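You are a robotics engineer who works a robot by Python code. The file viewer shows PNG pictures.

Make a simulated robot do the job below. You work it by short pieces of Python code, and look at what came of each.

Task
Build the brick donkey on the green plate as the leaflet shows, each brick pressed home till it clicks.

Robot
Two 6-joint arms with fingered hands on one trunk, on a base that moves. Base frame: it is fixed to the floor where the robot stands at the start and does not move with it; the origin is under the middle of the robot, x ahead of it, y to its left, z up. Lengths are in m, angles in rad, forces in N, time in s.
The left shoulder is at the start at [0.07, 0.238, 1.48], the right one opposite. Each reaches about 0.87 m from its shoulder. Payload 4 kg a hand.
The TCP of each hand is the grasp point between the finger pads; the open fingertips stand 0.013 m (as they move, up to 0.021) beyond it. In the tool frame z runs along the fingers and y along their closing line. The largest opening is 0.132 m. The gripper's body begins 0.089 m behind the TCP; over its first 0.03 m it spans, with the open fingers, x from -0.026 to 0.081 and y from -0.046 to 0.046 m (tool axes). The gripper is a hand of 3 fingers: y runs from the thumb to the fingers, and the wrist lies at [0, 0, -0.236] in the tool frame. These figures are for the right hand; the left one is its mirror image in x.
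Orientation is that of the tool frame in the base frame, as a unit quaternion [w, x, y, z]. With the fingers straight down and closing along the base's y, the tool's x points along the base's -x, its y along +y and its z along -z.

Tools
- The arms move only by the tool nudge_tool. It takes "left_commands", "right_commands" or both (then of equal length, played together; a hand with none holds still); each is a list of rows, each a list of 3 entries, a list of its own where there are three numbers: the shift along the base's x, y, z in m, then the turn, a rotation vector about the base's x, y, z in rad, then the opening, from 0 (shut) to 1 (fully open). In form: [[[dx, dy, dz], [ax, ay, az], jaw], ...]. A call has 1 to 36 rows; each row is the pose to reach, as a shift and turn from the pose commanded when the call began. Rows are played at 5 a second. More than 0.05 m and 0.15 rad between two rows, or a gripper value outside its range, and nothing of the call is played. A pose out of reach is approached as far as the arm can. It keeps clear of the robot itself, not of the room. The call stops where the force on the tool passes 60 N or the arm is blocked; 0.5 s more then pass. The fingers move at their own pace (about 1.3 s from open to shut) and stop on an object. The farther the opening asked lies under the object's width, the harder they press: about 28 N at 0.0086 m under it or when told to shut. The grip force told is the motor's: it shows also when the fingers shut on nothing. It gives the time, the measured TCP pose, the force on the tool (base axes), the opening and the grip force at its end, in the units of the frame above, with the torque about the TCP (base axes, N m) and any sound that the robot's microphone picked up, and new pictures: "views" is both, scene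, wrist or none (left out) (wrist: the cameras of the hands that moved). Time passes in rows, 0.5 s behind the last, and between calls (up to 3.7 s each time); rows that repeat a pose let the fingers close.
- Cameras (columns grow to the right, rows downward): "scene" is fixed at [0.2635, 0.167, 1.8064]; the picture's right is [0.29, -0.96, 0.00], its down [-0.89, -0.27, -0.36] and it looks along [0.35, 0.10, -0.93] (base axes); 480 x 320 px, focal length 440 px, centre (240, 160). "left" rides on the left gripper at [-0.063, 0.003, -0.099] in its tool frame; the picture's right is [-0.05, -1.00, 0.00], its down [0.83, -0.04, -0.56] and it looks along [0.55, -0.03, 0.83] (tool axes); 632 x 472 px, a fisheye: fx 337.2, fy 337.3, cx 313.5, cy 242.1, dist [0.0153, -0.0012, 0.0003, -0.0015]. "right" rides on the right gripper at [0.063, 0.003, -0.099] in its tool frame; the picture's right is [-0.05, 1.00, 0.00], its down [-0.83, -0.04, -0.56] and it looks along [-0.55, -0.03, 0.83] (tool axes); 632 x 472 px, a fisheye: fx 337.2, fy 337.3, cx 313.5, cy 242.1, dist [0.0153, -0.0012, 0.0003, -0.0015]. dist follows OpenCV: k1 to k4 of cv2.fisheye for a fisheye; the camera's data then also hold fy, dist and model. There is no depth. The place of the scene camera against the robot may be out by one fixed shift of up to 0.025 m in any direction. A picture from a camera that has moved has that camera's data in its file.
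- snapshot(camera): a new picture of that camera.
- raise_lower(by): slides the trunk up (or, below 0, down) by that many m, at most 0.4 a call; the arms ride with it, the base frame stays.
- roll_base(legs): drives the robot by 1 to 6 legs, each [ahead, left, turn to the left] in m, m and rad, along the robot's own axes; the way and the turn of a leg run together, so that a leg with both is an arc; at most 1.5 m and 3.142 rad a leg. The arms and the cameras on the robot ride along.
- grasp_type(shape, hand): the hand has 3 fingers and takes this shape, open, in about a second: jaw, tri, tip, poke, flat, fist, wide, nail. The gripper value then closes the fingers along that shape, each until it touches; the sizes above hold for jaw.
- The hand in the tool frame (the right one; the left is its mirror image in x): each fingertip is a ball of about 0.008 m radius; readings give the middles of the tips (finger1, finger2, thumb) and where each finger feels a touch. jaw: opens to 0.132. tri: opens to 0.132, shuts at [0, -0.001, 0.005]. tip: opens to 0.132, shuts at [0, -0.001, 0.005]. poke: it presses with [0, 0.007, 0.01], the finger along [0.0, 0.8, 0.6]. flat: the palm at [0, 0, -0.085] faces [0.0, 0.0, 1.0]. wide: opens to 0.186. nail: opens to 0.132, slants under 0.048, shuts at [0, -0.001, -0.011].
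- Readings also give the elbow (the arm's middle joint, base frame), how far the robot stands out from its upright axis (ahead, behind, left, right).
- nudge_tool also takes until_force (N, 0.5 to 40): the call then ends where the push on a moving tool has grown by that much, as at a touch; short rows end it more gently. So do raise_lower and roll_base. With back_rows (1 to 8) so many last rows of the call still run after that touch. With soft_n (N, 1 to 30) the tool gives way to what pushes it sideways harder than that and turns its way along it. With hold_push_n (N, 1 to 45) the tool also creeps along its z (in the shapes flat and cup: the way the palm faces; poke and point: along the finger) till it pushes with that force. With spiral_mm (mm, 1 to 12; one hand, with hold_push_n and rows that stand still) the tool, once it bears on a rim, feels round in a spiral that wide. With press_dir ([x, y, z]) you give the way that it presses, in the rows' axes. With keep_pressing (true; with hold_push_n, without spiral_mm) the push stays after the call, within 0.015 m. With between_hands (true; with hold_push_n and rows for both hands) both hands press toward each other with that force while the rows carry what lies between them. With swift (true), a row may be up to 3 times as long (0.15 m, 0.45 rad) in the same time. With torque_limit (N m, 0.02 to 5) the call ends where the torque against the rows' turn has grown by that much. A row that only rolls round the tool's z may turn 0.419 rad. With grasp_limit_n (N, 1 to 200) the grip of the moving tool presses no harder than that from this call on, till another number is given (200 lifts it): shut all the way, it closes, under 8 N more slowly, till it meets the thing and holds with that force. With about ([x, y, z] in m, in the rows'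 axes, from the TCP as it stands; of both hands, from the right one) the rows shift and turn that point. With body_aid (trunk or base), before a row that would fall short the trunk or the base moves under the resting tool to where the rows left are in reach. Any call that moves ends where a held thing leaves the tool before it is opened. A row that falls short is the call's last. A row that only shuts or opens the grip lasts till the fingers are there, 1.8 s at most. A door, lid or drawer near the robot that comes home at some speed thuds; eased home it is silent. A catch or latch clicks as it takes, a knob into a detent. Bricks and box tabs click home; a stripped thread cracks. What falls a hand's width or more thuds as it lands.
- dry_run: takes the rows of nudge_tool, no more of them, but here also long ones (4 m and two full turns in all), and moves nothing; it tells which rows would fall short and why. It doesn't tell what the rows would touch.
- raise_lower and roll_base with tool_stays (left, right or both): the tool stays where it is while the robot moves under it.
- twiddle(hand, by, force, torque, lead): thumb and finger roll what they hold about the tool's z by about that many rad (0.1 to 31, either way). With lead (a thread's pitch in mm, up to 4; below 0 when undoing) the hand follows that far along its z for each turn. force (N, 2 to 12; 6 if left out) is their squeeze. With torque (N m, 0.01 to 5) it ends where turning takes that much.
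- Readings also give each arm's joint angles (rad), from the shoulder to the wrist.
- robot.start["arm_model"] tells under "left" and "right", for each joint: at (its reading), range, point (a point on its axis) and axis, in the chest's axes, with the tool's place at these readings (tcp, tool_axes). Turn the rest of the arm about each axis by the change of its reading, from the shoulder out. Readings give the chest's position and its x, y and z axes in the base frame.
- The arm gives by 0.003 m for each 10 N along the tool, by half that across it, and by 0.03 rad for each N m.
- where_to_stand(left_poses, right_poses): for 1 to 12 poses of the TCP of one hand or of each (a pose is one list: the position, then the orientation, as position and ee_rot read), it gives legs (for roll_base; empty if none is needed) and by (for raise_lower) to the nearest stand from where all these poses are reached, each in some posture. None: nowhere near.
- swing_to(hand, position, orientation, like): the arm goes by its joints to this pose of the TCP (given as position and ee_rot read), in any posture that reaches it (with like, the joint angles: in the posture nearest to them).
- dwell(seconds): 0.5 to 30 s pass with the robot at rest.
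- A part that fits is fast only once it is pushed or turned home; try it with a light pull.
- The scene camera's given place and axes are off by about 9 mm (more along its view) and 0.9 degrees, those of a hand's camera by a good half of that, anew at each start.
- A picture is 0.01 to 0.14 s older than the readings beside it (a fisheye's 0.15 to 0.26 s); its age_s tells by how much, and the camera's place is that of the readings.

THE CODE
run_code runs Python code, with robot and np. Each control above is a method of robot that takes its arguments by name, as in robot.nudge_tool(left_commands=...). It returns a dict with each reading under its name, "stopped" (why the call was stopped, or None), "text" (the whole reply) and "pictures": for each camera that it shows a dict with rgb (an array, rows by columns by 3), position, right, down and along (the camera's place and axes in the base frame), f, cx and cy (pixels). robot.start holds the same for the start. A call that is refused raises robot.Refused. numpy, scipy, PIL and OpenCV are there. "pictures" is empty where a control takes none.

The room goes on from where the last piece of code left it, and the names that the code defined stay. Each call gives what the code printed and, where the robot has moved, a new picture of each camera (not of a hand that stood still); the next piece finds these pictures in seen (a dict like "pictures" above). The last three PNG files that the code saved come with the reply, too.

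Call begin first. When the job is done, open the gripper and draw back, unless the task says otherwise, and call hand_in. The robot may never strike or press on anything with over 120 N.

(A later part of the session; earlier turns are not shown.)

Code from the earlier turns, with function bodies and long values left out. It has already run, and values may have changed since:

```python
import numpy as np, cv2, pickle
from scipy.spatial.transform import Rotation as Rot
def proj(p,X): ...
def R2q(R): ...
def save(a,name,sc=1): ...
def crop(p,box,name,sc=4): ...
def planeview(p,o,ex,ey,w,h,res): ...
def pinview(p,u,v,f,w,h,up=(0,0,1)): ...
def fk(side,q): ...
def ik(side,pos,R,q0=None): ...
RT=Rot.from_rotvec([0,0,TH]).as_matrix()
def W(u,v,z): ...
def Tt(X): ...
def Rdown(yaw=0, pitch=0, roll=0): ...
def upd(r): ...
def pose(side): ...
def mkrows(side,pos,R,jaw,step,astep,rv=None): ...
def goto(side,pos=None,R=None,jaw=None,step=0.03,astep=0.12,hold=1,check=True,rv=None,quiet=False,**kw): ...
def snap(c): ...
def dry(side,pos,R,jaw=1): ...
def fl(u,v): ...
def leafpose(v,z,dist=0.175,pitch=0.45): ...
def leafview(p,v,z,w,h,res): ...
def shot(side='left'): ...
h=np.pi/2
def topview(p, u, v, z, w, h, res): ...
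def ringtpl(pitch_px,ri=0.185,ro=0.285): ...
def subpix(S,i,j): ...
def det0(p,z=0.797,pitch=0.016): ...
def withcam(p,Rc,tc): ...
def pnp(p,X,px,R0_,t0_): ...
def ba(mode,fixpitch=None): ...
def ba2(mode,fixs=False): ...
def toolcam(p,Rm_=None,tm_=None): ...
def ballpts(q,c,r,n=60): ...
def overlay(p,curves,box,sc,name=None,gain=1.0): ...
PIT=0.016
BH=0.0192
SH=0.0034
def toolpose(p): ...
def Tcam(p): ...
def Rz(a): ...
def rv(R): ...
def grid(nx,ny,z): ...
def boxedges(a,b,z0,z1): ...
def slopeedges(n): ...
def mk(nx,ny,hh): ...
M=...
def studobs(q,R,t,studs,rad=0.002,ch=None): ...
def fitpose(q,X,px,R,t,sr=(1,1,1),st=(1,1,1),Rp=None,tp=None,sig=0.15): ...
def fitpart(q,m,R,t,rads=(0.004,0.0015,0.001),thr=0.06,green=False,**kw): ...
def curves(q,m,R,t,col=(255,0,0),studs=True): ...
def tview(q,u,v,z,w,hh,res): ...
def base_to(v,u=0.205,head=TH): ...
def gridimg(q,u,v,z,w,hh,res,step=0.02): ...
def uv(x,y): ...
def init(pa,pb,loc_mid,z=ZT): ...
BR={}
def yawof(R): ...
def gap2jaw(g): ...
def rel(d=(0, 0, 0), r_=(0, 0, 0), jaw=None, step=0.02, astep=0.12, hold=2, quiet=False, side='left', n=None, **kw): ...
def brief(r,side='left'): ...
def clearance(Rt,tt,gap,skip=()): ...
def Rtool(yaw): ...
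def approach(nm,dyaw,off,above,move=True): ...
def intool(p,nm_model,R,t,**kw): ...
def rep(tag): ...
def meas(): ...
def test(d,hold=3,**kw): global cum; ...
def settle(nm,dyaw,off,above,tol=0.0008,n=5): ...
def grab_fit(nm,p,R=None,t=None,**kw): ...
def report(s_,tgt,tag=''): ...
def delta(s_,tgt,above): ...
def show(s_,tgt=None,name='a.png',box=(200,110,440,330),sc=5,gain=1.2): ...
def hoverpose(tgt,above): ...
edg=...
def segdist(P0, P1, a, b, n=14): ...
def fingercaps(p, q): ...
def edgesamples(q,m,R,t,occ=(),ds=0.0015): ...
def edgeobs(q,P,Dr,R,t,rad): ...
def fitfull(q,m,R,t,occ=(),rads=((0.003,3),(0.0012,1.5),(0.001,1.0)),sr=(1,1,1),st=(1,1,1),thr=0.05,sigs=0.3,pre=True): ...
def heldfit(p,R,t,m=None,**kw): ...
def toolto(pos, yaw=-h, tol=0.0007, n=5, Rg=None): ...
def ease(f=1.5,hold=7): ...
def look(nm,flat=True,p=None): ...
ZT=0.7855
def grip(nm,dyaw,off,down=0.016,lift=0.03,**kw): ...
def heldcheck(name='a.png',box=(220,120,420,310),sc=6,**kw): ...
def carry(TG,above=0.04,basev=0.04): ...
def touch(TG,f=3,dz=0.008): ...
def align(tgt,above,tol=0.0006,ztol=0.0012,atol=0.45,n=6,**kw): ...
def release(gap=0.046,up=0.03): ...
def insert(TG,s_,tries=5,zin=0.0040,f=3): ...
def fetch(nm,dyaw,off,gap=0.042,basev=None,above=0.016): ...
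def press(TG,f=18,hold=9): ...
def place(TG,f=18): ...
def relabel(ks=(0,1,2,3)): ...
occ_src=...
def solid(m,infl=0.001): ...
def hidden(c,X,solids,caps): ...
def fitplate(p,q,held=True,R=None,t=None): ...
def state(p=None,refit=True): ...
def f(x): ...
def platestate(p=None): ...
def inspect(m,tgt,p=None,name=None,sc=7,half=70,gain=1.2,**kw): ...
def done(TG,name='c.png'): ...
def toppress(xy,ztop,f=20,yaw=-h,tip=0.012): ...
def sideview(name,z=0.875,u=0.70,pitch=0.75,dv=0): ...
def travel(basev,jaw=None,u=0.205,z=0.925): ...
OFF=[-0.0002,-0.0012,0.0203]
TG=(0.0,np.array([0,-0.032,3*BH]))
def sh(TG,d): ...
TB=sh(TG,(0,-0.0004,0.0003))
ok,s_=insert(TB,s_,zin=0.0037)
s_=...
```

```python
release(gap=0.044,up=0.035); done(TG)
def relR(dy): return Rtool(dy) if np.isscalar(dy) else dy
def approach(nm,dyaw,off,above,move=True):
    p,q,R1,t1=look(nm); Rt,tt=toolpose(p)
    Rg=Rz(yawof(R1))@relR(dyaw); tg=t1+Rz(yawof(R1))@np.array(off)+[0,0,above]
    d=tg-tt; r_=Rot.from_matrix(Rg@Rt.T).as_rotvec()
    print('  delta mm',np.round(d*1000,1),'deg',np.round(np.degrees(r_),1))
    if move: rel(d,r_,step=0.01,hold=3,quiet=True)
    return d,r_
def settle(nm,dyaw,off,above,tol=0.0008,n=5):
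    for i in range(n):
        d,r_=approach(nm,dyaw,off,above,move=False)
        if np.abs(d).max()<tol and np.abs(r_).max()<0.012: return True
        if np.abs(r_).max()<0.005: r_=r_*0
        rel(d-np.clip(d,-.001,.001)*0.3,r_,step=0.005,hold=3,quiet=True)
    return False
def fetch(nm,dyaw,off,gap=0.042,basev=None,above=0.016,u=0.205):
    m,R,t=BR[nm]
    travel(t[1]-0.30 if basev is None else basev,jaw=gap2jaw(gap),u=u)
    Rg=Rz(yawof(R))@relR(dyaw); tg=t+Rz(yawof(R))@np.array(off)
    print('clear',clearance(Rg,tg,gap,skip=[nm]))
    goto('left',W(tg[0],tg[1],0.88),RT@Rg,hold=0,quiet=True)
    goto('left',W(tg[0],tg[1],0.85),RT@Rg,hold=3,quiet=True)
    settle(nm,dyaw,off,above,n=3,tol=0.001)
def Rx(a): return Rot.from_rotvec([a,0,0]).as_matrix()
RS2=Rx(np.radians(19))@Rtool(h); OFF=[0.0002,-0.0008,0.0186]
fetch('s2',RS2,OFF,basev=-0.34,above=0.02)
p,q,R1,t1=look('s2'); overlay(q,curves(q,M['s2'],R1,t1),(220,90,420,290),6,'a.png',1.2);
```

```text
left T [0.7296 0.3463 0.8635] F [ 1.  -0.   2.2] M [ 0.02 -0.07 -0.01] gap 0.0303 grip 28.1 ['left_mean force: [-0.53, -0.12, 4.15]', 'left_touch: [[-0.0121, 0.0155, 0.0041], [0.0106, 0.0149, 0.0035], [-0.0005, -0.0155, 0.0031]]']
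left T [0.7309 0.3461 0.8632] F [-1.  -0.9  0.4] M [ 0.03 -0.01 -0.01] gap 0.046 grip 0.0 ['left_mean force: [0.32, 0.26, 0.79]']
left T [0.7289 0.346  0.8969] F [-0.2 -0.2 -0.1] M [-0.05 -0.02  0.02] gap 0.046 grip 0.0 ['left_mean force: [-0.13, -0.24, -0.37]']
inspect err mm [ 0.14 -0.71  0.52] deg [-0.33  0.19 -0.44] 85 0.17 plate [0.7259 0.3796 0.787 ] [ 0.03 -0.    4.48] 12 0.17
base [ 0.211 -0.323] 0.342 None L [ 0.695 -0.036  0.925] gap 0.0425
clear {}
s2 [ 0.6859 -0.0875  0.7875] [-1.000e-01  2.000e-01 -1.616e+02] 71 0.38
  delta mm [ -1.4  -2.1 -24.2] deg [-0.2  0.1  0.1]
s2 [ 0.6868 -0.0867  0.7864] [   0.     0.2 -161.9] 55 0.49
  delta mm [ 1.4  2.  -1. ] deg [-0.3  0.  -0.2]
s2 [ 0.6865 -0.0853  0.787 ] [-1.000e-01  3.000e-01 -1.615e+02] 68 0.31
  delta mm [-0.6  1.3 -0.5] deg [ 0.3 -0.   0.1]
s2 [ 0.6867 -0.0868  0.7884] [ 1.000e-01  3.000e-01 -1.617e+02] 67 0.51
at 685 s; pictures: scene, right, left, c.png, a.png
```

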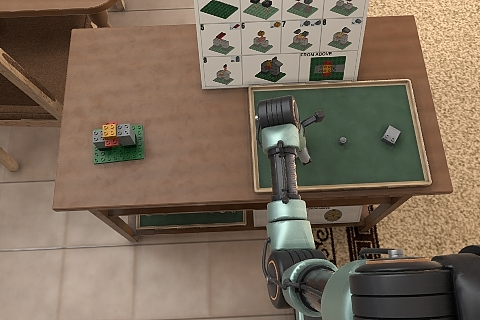

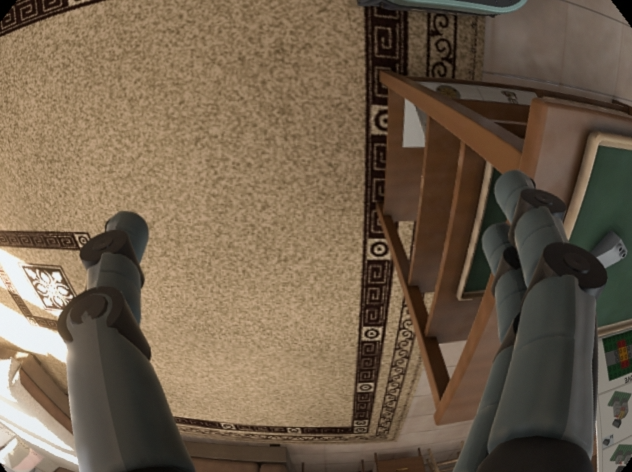

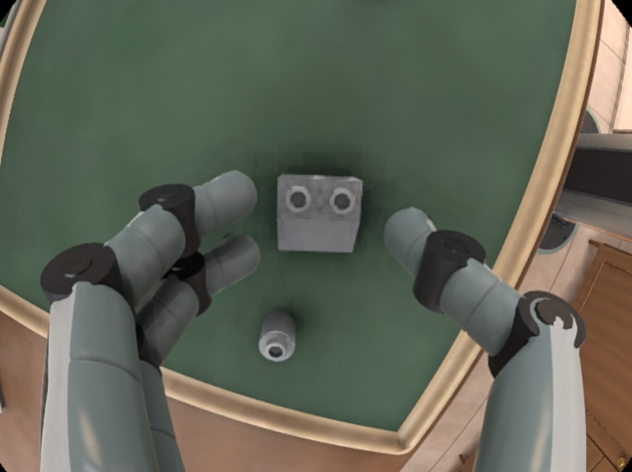

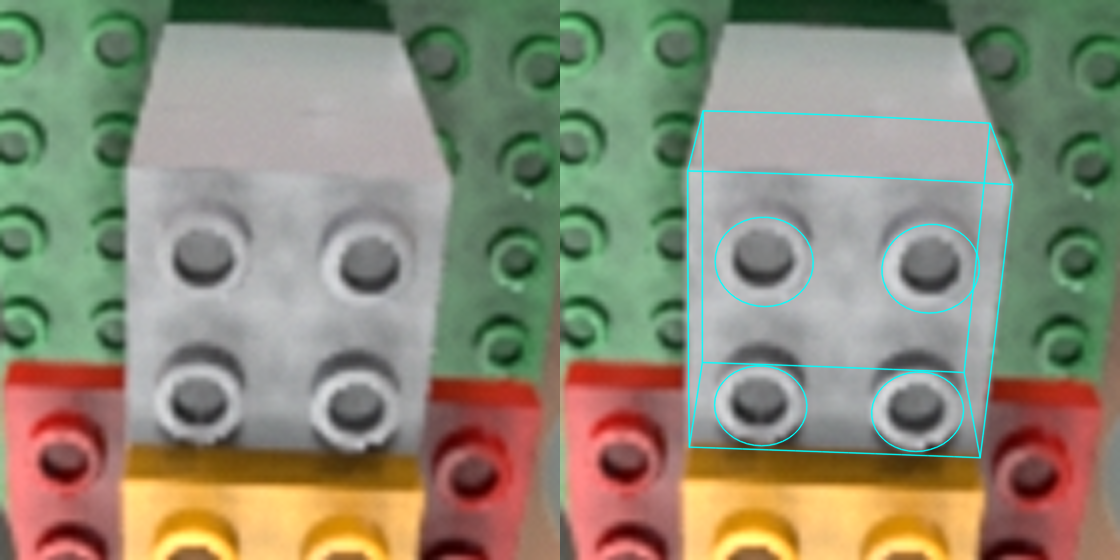

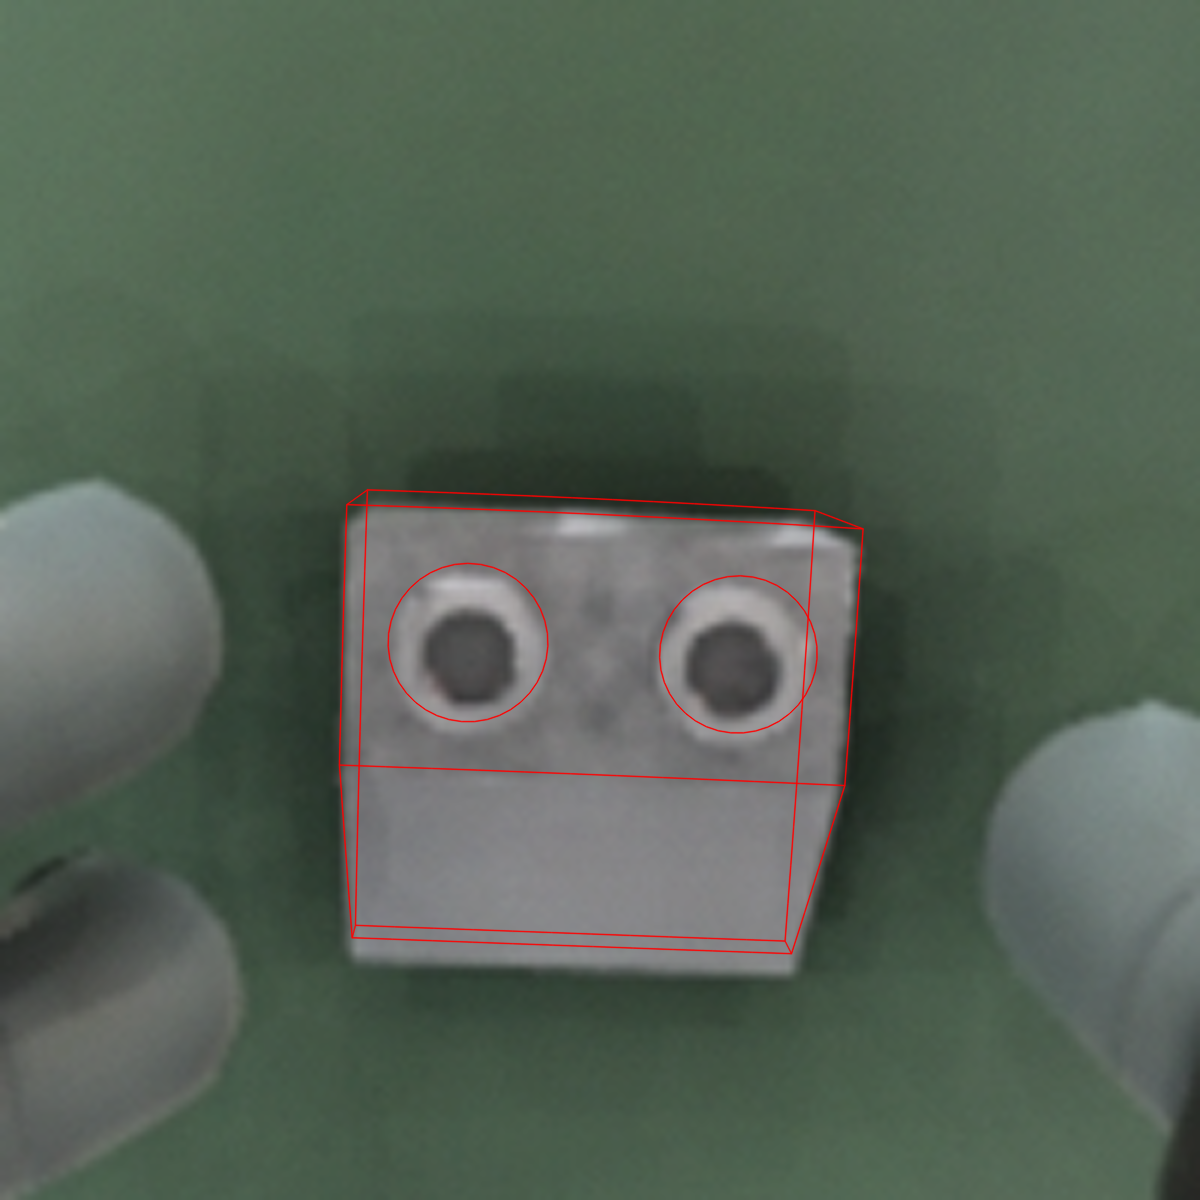

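```python
pS=[p]
m,R,t=BR['s2']; yw=yawof(R)
rel((0,0,0.03),hold=0,quiet=True)
goto('left',W(t[0],t[1],0.84),Rdown(yw,0.55),jaw=0.8,hold=3,quiet=True); pS.append(shot())
q=Tcam(pS[1]); R1,t1,inf=fitpart(q,M['s2'],Rz(yw),np.r_[t[:2],ZT],rads=(0.005,0.002),sr=(.002,.002,.2),st=(.01,.01,.0005)); print(t1,rv(R1))
c=np.round(proj(q,t1+[0,0,.01])).astype(int); box=(c[0]-75,c[1]-65,c[0]+75,c[1]+65)
save(np.hstack([overlay(q,[],box,5,None,1.2),overlay(q,curves(q,M['s2'],R1,t1),box,5,None,1.2)]),'a.png')
```

```text
[ 0.68659149 -0.08639744  0.78573052] [ 2.85358321e-02  2.25202537e-03 -1.61195247e+02]
at 689 s; pictures: scene, left, a.png
```

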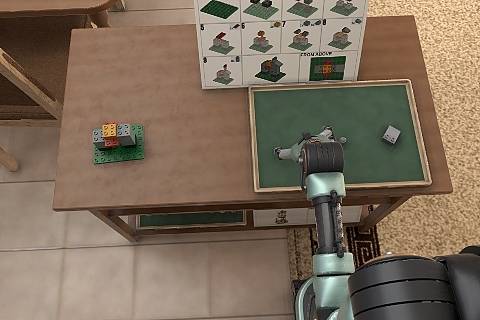

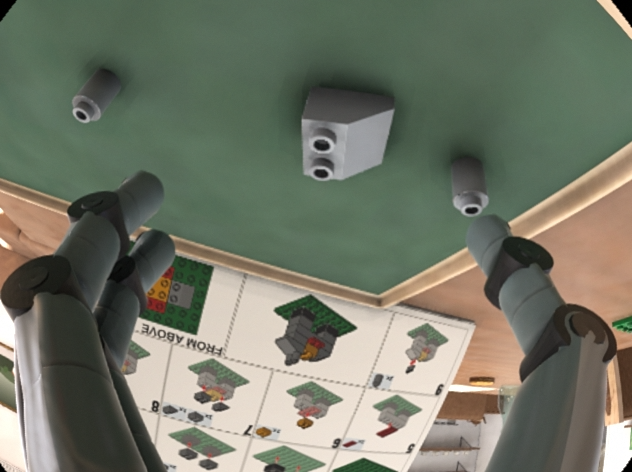

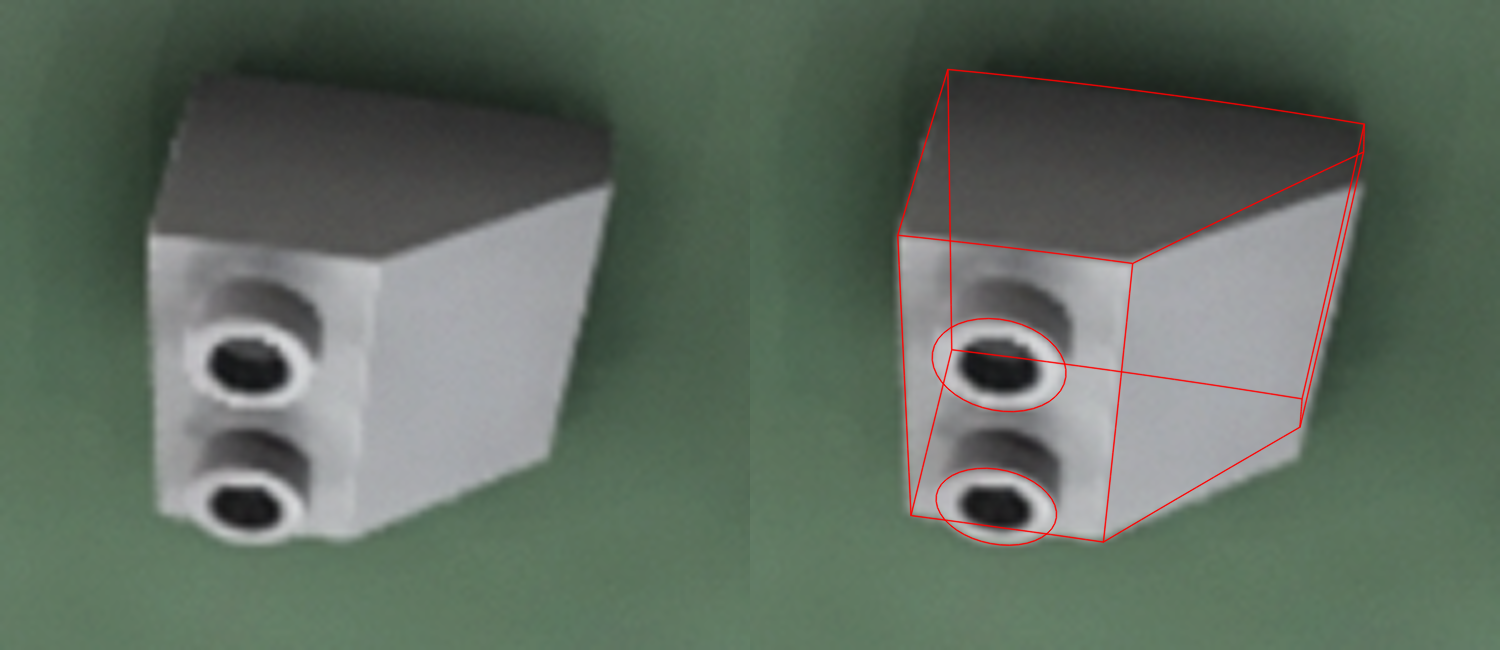

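```python
def slopem(n,lip,yb,a=0.01572):
    b=n*PIT/2-(PIT-a); prof=[(b,0.0001),(b,BH),(n*PIT/2-PIT+yb,BH),(-b,lip),(-b,0.0001)]; E=[]
    for i,(y,z) in enumerate(prof):
        y2,z2=prof[(i+1)%5]
        E+=[((-a,y,z),(a,y,z)),((-a,y,z),(-a,y2,z2)),((a,y,z),(a,y2,z2))]
    return dict(studs=np.array([[-.008,n*PIT/2-.008,BH+SH],[.008,n*PIT/2-.008,BH+SH]]),edges=E,h=BH)
def edgecost(q,m,R,t,occ):
    P_,Dr=edgesamples(q,m,R,t,occ); px,nr,ok,g=edgeobs(q,P_,Dr,R,t,1.5); e=((proj(q,P_@R.T+t)-px)*nr).sum(1)
    return np.mean(np.where(ok,np.minimum(e**2,1),1))
for lip in (0.0064,0.0068,0.0072,0.0076):
    for yb in (-0.0003,0.0,0.0003):
        m_=slopem(2,lip,yb); out=[]
        for p in pS:
            q=Tcam(p); R1,t1,inf=fitpart(q,m_,Rz(yw),np.r_[t[:2],ZT],rads=(0.005,0.002),sr=(.002,.002,.2),st=(.01,.01,.0005))
            R1,t1,inf=fitfull(q,m_,R1,t1,occ=fingercaps(p,q),pre=False,rads=((0.001,1.5),(0.001,1.0)),sr=(.003,.003,.2),st=(.01,.01,.002),sigs=0.15)
            out.append((round(edgecost(q,m_,R1,t1,fingercaps(p,q)),3),inf['rms'],np.round(t1,4).tolist()))
        print(lip,yb,out)
```

```text
0.0064 -0.0003 [(np.float64(0.378), 0.26, [0.6863, -0.0856, 0.7864]), (np.float64(0.182), 0.34, [0.6866, -0.0864, 0.7859])]
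0.0064 0.0 [(np.float64(0.315), 0.28, [0.6863, -0.0856, 0.7865]), (np.float64(0.201), 0.39, [0.6866, -0.0864, 0.7859])]
0.0064 0.0003 [(np.float64(0.265), 0.24, [0.6863, -0.0855, 0.7864]), (np.float64(0.279), 0.32, [0.6866, -0.0863, 0.7859])]
0.0068 -0.0003 [(np.float64(0.378), 0.25, [0.6863, -0.0857, 0.7864]), (np.float64(0.191), 0.27, [0.6866, -0.0864, 0.7857])]
0.0068 0.0 [(np.float64(0.316), 0.25, [0.6863, -0.0857, 0.7865]), (np.float64(0.207), 0.27, [0.6866, -0.0864, 0.7858])]
0.0068 0.0003 [(np.float64(0.284), 0.23, [0.6863, -0.0856, 0.7863]), (np.float64(0.274), 0.25, [0.6867, -0.0864, 0.7858])]
0.0072 -0.0003 [(np.float64(0.37), 0.25, [0.6864, -0.0857, 0.7863]), (np.float64(0.215), 0.28, [0.6867, -0.0865, 0.7856])]
0.0072 0.0 [(np.float64(0.314), 0.23, [0.6864, -0.0858, 0.7863]), (np.float64(0.228), 0.22, [0.6865, -0.0865, 0.7857])]
0.0072 0.0003 [(np.float64(0.324), 0.24, [0.6863, -0.0857, 0.7863]), (np.float64(0.291), 0.27, [0.6866, -0.0865, 0.7857])]
0.0076 -0.0003 [(np.float64(0.366), 0.25, [0.6864, -0.0858, 0.7861]), (np.float64(0.242), 0.31, [0.6867, -0.0865, 0.7855])]
0.0076 0.0 [(np.float64(0.316), 0.26, [0.6864, -0.0858, 0.7862]), (np.float64(0.252), 0.3, [0.6865, -0.0866, 0.7856])]
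0.0076 0.0003 [(np.float64(0.361), 0.26, [0.6864, -0.0858, 0.7862]), (np.float64(0.316), 0.31, [0.6867, -0.0865, 0.7856])]
at 689 s; pictures: none, as the robot has not moved
```

```python
M['s2']=slopem(2,0.0068,0.0); M['s3']=slopem(3,0.0068,0.0)
edg2=edg.replace("rads=((0.003,3),(0.0012,1.5),(0.001,1.0))","rads=((0.003,1.75),(0.0012,1.25),(0.001,1.0))").replace("sigs=0.3","sigs=0.22"); exec(edg2)
BR['s2'][1:]=[Rz(yw),np.array([0.6865,-0.0862,ZT])]
m,R,t=BR['s2']; Rg=R@RS2; tg=t+R@np.array(OFF)
rel((0,0,0.02),hold=0,quiet=True)
goto('left',W(tg[0],tg[1],0.85),RT@Rg,jaw=gap2jaw(0.042),hold=3,quiet=True)
OFF=[0.0002,-0.0010,0.0190]
settle('s2',RS2,OFF,0.016,n=3,tol=0.001)
G=grip('s2',RS2,OFF)
```

```text
s2 [ 0.6865 -0.086   0.7866] [-0.000e+00  1.000e-01 -1.618e+02] 83 0.24
  delta mm [  0.9  -0.8 -27.2] deg [-0.5 -0.2 -0.2]
s2 [ 0.6865 -0.0864  0.7855] [-1.000e-01  1.000e-01 -1.617e+02] 83 0.26
  delta mm [ 0.8 -0.3 -0.3] deg [0.1 0.4 0.1]
left T [ 0.6867 -0.0841  0.8053] F [ 0.5 -0.3  0.4] M [-0.01  0.03  0.  ] gap 0.0417 grip 0.1 ['left_mean force: [-0.13, -0.1, -0.32]']
s2 [ 0.6871 -0.0864  0.7859] [   0.     0.2 -161.6] 76 0.21
  delta mm [-0.4 -1.3 -1.1] deg [0.  0.3 0.1]
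s2 [ 0.6864 -0.0863  0.7854] [ 1.000e-01  3.000e-01 -1.616e+02] 83 0.19
  delta mm [ 0.2 -1.  -0.5] deg [ 0.  -0.2  0.1]
s2 [ 0.6872 -0.0858  0.7865] [   0.     0.4 -161.6] 81 0.23
  delta mm [0.7 0.5 0.1] deg [-0.  -0.2  0. ]
s2 [ 0.6866 -0.0859  0.7857] [ 1.000e-01  3.000e-01 -1.616e+02] 83 0.22
  delta mm [-0.2 -0.4  0.5] deg [-0.  -0.2  0.1]
left T [ 0.6863 -0.085   0.8042] F [0.2 0.5 0.6] M [-0.01  0.03 -0.02] gap 0.0275 grip 28.0 ['left_mean force: [0.23, 0.02, -0.11]', 'left_touch: [[-0.011, 0.0154, 0.0053], [0.0119, 0.0163, 0.0056], [0.001, -0.0153, 0.0035]]']
left T [ 0.6862 -0.0857  0.8349] F [-0.5  1.2  0.5] M [ 0.01 -0.01  0.02] gap 0.0275 grip 28.2 ['left_mean force: [0.18, -0.33, 0.06]', 'left_touch: [[-0.011, 0.014, 0.0051], [0.0128, 0.0162, 0.0049], [-0.0007, -0.0157, 0.0024]]']
in hand [ 5.21 -0.85 17.64] tilt [ 0.8  18.49  0.  ] yaw -88.54 66 0.29
at 704 s; pictures: scene, left, a.png
```

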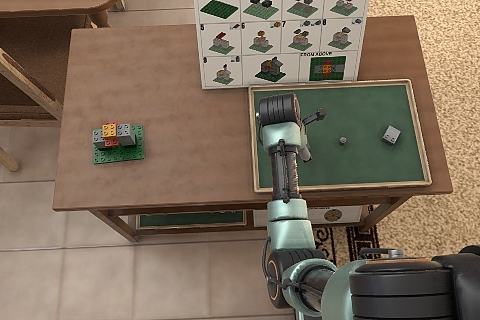

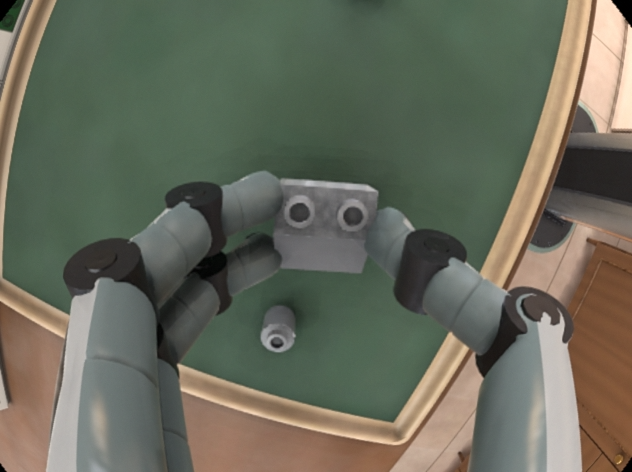

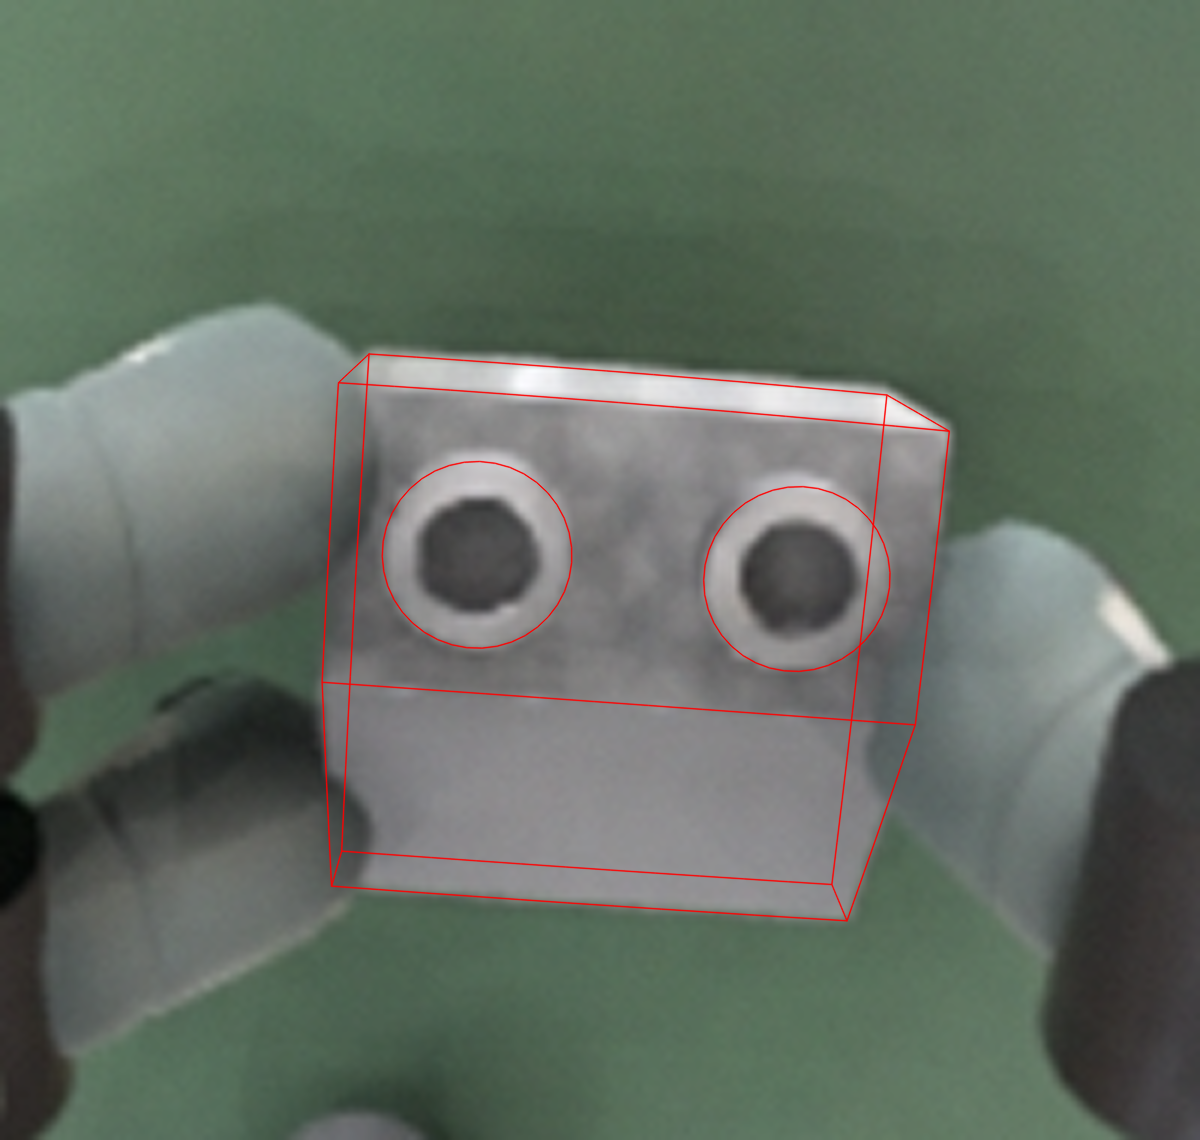

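```python
del BR['s2']
TG=(np.pi,np.array([0,0.032,3*BH]))
carry(sh(TG,(0,0.005,0)),above=0.042)
s_=align(sh(TG,(0,0.004,0)),0.036,tol=0.001,n=3)
r=rel((0,0,-0.026),step=0.002,until_force=3,hold=2)
s_=align(sh(TG,(0,0.002,0)),0.0075,tol=0.001,n=3)
show(s_,TG,box=(200,40,440,330),sc=4)
```

```text
base [0.206 0.032] 0.348 None L [0.694 0.295 0.923] gap 0.0276
left T [0.7255 0.418  0.9043] F [0.5 0.  0.7] M [ 0.   -0.02  0.  ] gap 0.0276 grip 27.6 ['left_mean force: [0.11, -0.02, 0.17]', 'left_touch: [[-0.0109, 0.0146, 0.0044], [0.0123, 0.0156, 0.0049], [-0.0007, -0.016, 0.0035]]']
align err mm [ 0.65  0.8  41.56] deg [ 0.05 -0.23  0.22] | hand [ 5.05 -0.93 17.58] 64 0.37 | plate [0.7263 0.3797 0.787 ] 4.51 5 0.15
align err mm [ 1.38  0.53 38.37] deg [ 0.03 -0.21  0.24] | hand [ 5.02 -0.93 17.56] 64 0.37 | plate [0.725  0.3811 0.7861] 4.44 5 0.14
align err mm [ 0.47  0.39 37.15] deg [ 0.12 -0.11  0.18] | hand [ 5.03 -0.95 17.57] 65 0.37 | plate [0.7253 0.3805 0.7864] 4.51 5 0.17
left T [0.7248 0.4169 0.8729] F [ 0.1 -0.3  0.3] M [-0.02 -0.02 -0.02] gap 0.0276 grip 28.5 ['left_mean force: [-0.12, 0.31, 0.12]', 'left_touch: [[-0.0114, 0.015, 0.0046], [0.0121, 0.0147, 0.0048], [-0.0005, -0.0159, 0.0038]]']
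align err mm [ 0.4   1.94 10.03] deg [ 0.3  -0.17  0.22] | hand [ 5.09 -0.9  17.42] 65 0.29 | plate [0.7262 0.3805 0.7867] 4.46 5 0.1
align err mm [0.46 1.18 9.27] deg [ 0.44 -0.38  0.44] | hand [ 5.02 -0.95 17.19] 67 0.31 | plate [0.7259 0.381  0.7859] 4.47 4 0.11
align err mm [-0.3   0.63  8.11] deg [-0.03  0.21  0.48] | hand [ 5.09 -0.96 17.23] 65 0.3 | plate [0.7261 0.3799 0.786 ] 4.45 5 0.1
at 720 s; pictures: scene, right, left, a.png
```

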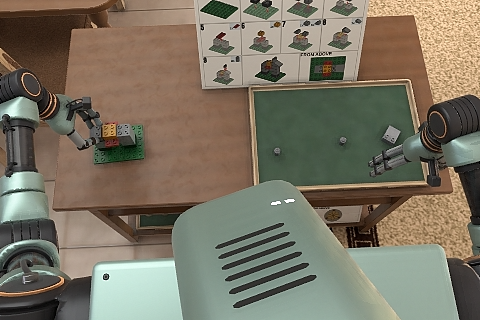

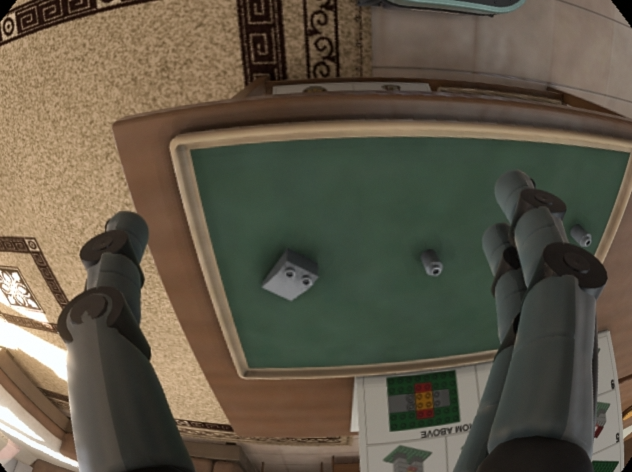

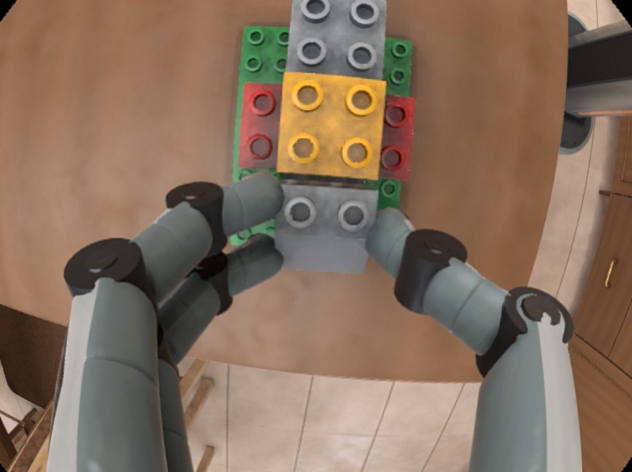

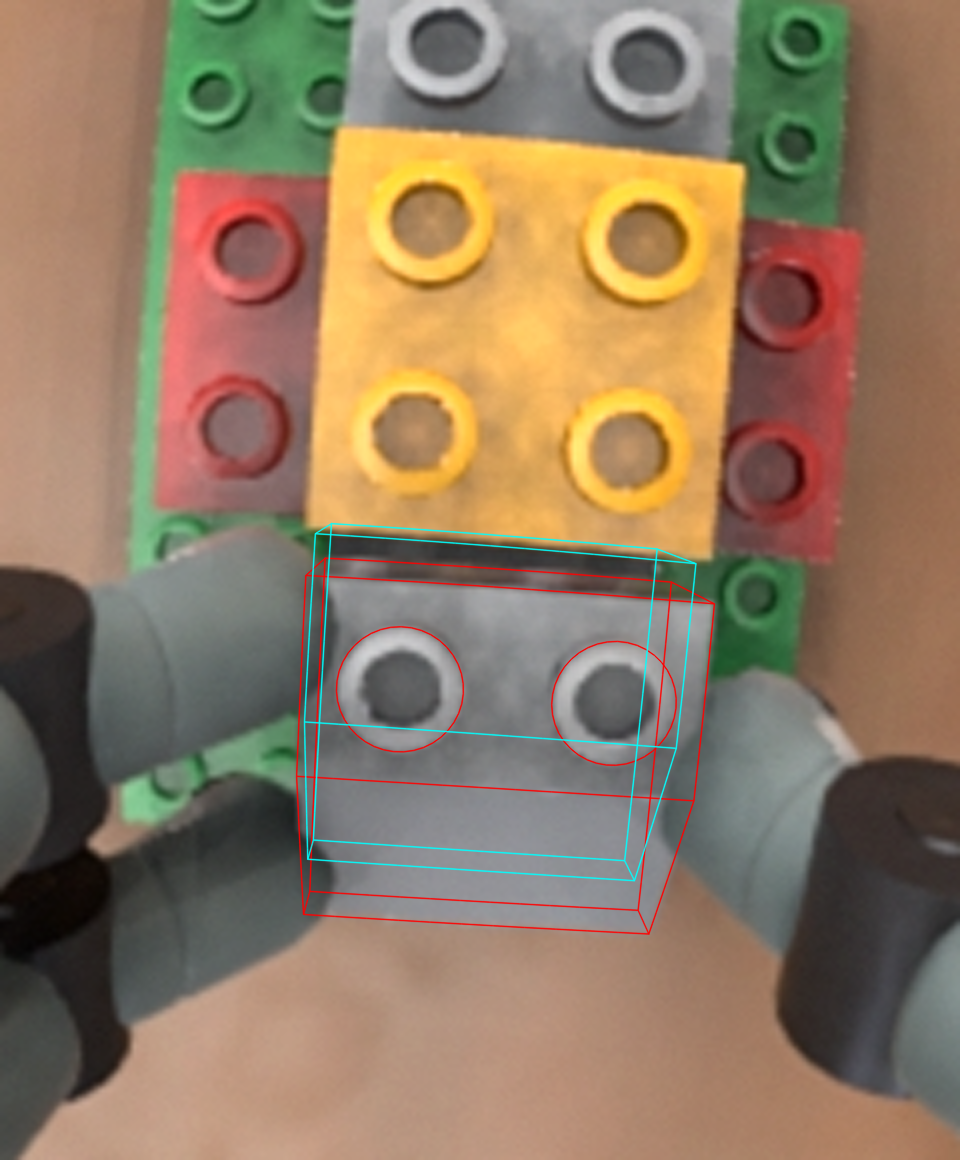

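```python
occ2=occ_src.replace("""S_,o=S_[oks],o[oks]
""","""S_,o=S_[oks],o[oks]
        for i,(mm,tg) in enumerate(BUILT):
            Sb=M[mm]['studs']@Rz(tg[0]).T+tg[1]; oth=sol[:len(hs)+i]+sol[len(hs)+i+1:]; vb=np.ones(len(Sb),bool)
            for d in ((.004,0,0),(-.004,0,0),(0,.004,0),(0,-.004,0)): vb&=~hidden(c,(Sb+d)@R.T+t,oth,caps)
            if vb.any():
                ob=studobs(q,R,t,Sb[vb],rs); k=ob[:,2]>0.06; S_=np.vstack([S_,Sb[vb][k]]); o=np.vstack([o,ob[k]])
""")
exec(occ2)
report(s_,TG,'old'); s2_=state(s_['p']); report(s2_,TG,'new')
s_=align(sh(TG,(0,0.0004,0)),0.0065,n=5)
s_=touch(TG); show(s_,TG,box=(200,40,440,330),sc=4)
```

```text
old err mm [-0.3   2.63  8.11] deg [-0.03  0.21  0.48] | hand [ 5.09 -0.96 17.23] 65 0.3 | plate [0.7261 0.3799 0.786 ] 4.45 5 0.1
new err mm [-0.49  2.86  7.92] deg [-0.2   0.1   0.52] | hand [ 5.09 -0.96 17.23] 65 0.3 | plate [0.7261 0.3799 0.7861] 4.41 13 0.14
align err mm [-0.5   2.43  7.9 ] deg [-0.27  0.13  0.54] | hand [ 5.08 -0.96 17.24] 64 0.32 | plate [0.7261 0.3799 0.7861] 4.41 13 0.15
align err mm [-0.24  0.43  7.73] deg [-0.07  0.16 -0.31] | hand [ 5.03 -0.99 17.23] 66 0.31 | plate [0.7257 0.3807 0.7872] 4.3 13 0.22
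align err mm [0.15 1.02 6.4 ] deg [-0.14  0.17 -0.36] | hand [ 5.04 -0.98 17.24] 63 0.31 | plate [0.7265 0.3803 0.7858] 4.4 12 0.2
align err mm [-1.05  0.4   6.06] deg [-0.15  0.22 -0.3 ] | hand [ 5.01 -0.98 17.19] 66 0.32 | plate [0.7264 0.3801 0.7865] 4.39 13 0.22
align err mm [ 0.44 -0.05  5.98] deg [-0.1   0.21 -0.3 ] | hand [ 5.08 -0.98 17.26] 67 0.3 | plate [0.7261 0.3811 0.7867] 4.33 13 0.17
left T [0.7255 0.413  0.8652] F [ 1.7 -0.3 -0.5] M [0.03 0.01 0.  ] gap 0.0279 grip 28.5 ['left_touch: [[-0.0114, 0.0149, 0.0051], [0.0119, 0.015, 0.004], [-0.0003, -0.0175, 0.0032]]', "stopped in row 6 (left hand): the force on the tool changed by as much as was asked; the commanded pose now lies on the row's line, as far along as the tool got"]
touch err mm [ 0.08 -0.09  3.67] deg [ 0.68  0.24 -0.23] | hand [ 4.98 -1.01 16.94] 68 0.3 | plate [0.7265 0.3807 0.7862] 4.32 13 0.23
at 726 s; pictures: scene, left, a.png
```

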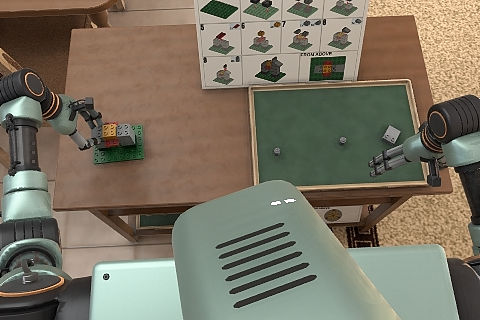

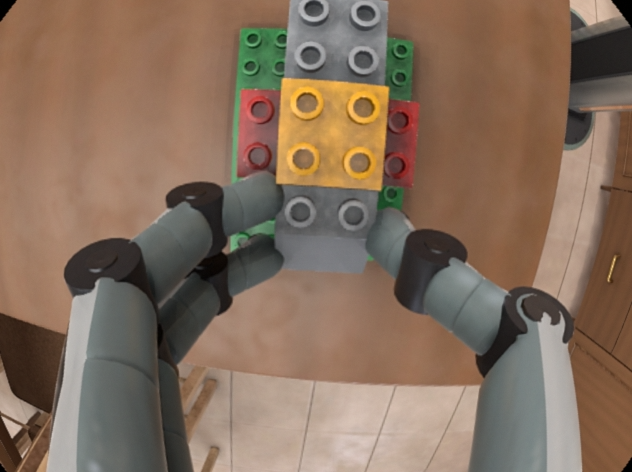

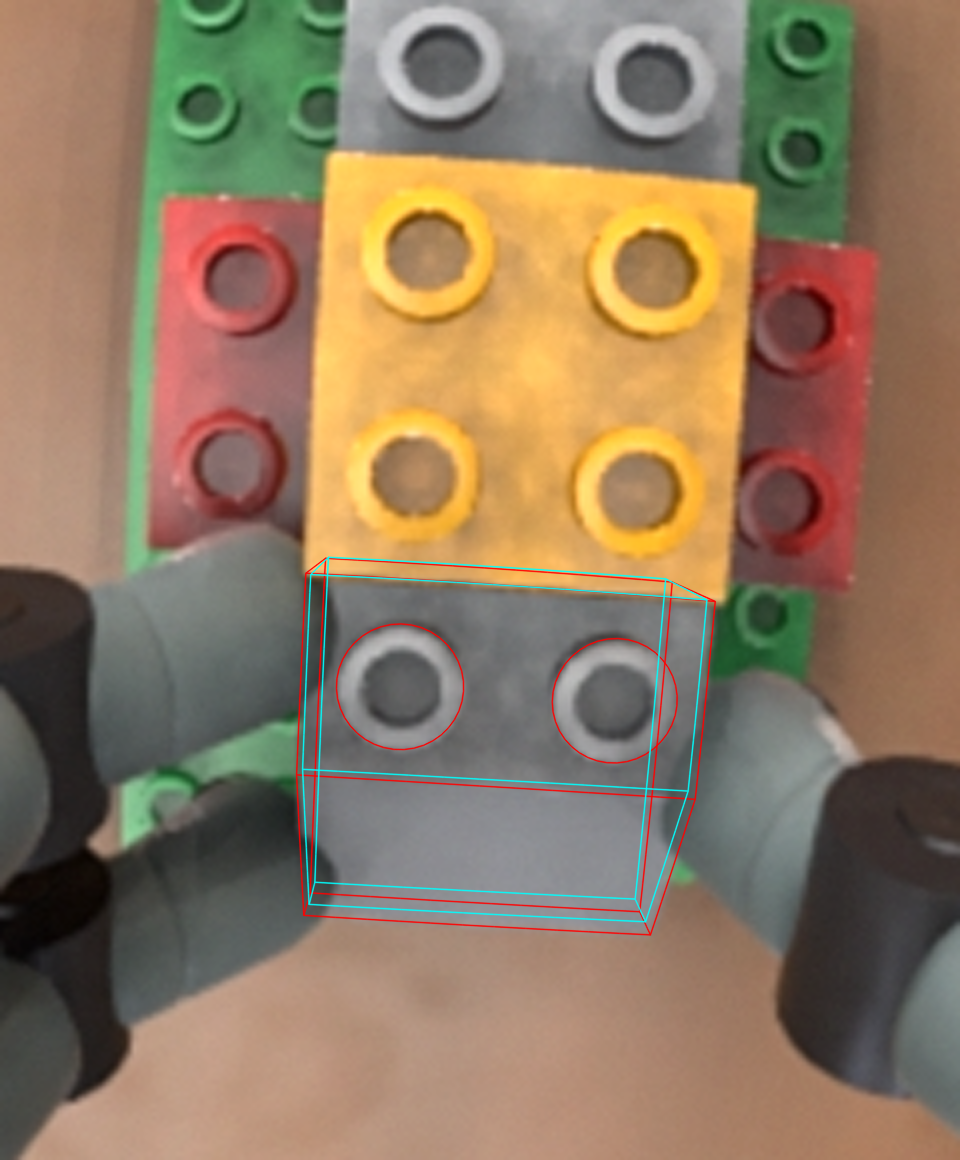

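```python
r,s_=press(TG,17); show(s_,TG,box=(200,40,440,330),sc=4)
```

```text
left T [0.7248 0.4137 0.862 ] F [-2.6  0.6 16.6] M [-0.04  0.09  0.03] gap 0.0281 grip 28.3 ['left_mean force: [-2.27, -0.64, 13.31]', 'left_touch: [[-0.011, 0.0149, 0.0056], [0.0114, 0.0144, 0.0038], [-0.0003, -0.0166, 0.0031]]', 'heard: click']
pressed err mm [-0.07  0.05  0.01] deg [-0.07  0.42 -0.27] | hand [ 4.94 -1.54 16.43] 69 0.33 | plate [0.7263 0.3807 0.7868] 4.38 12 0.18
at 728 s; pictures: scene, left, a.png
```

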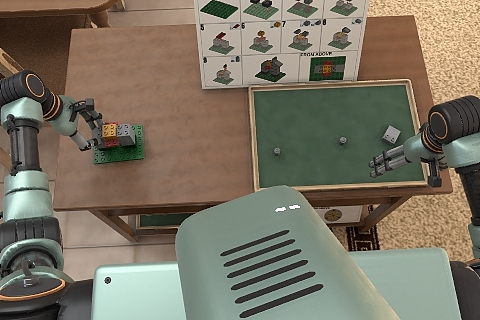

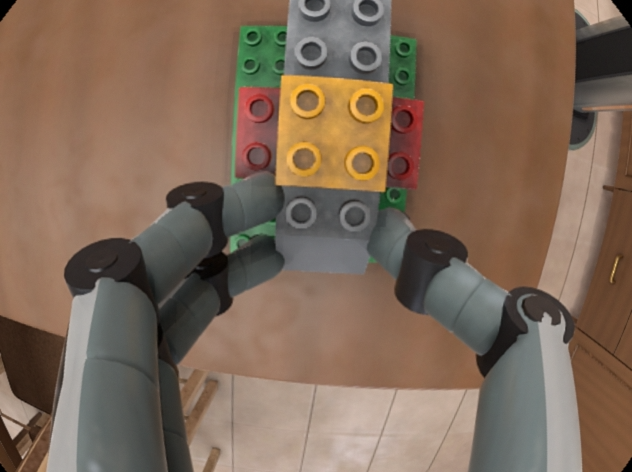

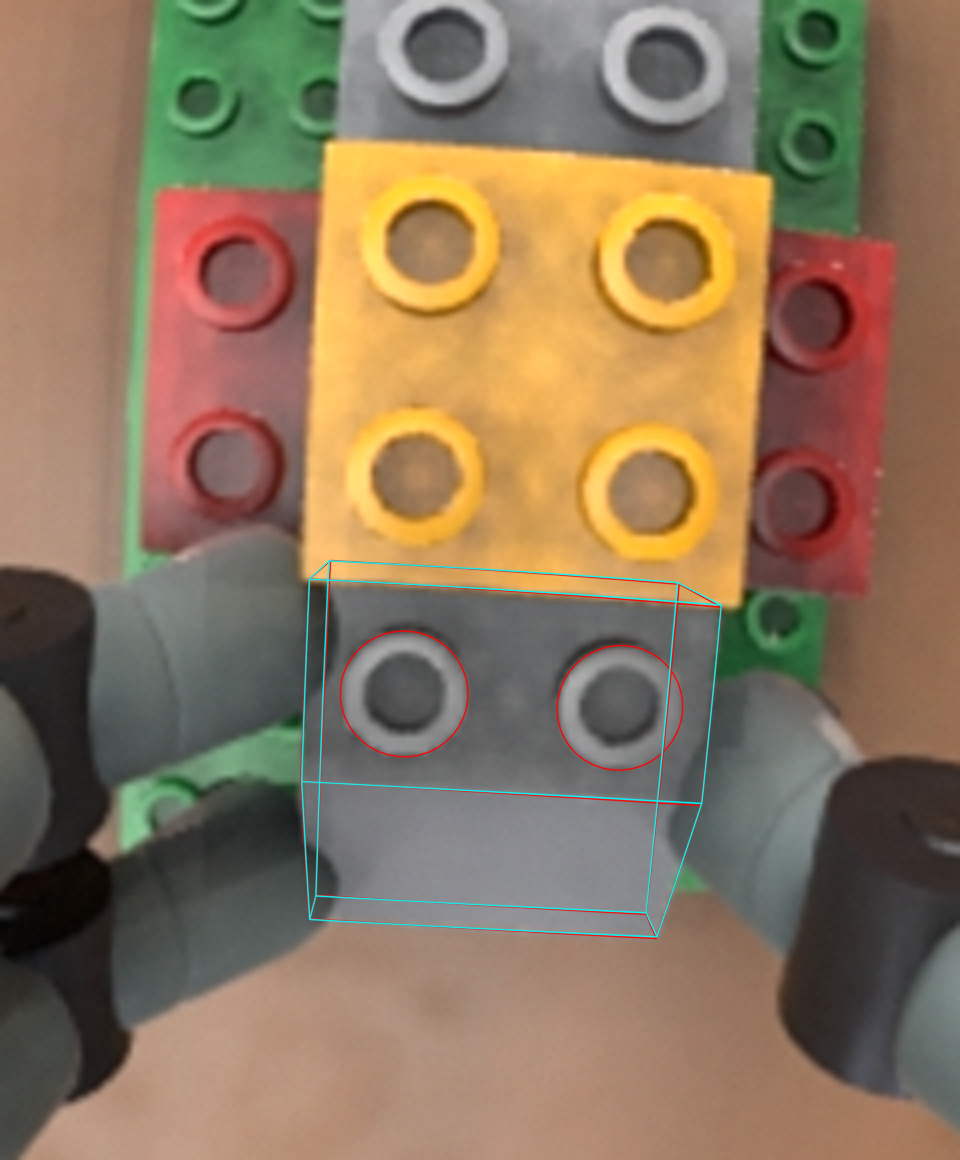

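```python
r=ease(2,hold=8); brief(r)
r=rel(jaw=gap2jaw(0.044),hold=3)
r=rel((0,0.006,0.035),step=0.005,hold=3)
done(TG)
OFF=[-0.0002,0.0068,0.0172]
fetch('s3',-h,OFF,basev=-0.60)
p,q,R1,t1=look('s3'); overlay(q,curves(q,M['s3'],R1,t1),(220,70,420,290),5,'b.png',1.2);
```

```text
left T [0.7268 0.413  0.8616] F [-0.6  0.6  0.6] M [-0.02  0.01  0.03] gap 0.028 grip 27.8 ['left_mean force: [-0.75, 0.08, 4.02]', 'left_touch: [[-0.0112, 0.0154, 0.0052], [0.0115, 0.0148, 0.0045], [-0.0003, -0.0179, 0.0039]]']
left T [0.727  0.4126 0.8614] F [ 0.5 -1.7  0.6] M [-0.01 -0.02  0.01] gap 0.0441 grip 0.1 ['left_mean force: [-0.05, -0.04, 0.26]']
left T [0.7247 0.4191 0.8961] F [-0.4  0.3  1.1] M [0.03 0.01 0.04] gap 0.0441 grip 0.1 ['left_mean force: [-0.1, 0.13, -0.05]']
inspect err mm [-0.07 -0.02  0.92] deg [ 1.1   0.52 -0.18] 94 0.34 plate [0.726  0.3803 0.7862] [0.19 0.16 4.35] 23 0.23
base [ 0.2   -0.611] 0.335 None L [ 0.695 -0.229  0.924] gap 0.0427
clear {}
s3 [ 0.7175 -0.3246  0.7851] [-0.   0.1 54.7] 121 0.31
  delta mm [ -0.5  -0.4 -30.3] deg [-0.3  0.2 -0.1]
s3 [ 0.7185 -0.3258  0.7852] [-0.2  0.1 54.5] 113 0.29
  delta mm [ 0.2 -0.9 -0.1] deg [-0.2  0.1 -0.2]
s3 [ 0.7185 -0.3258  0.7852] [-0.1  0.1 54.5] 114 0.29
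at 746 s; pictures: scene, right, left, c.png, b.png
```

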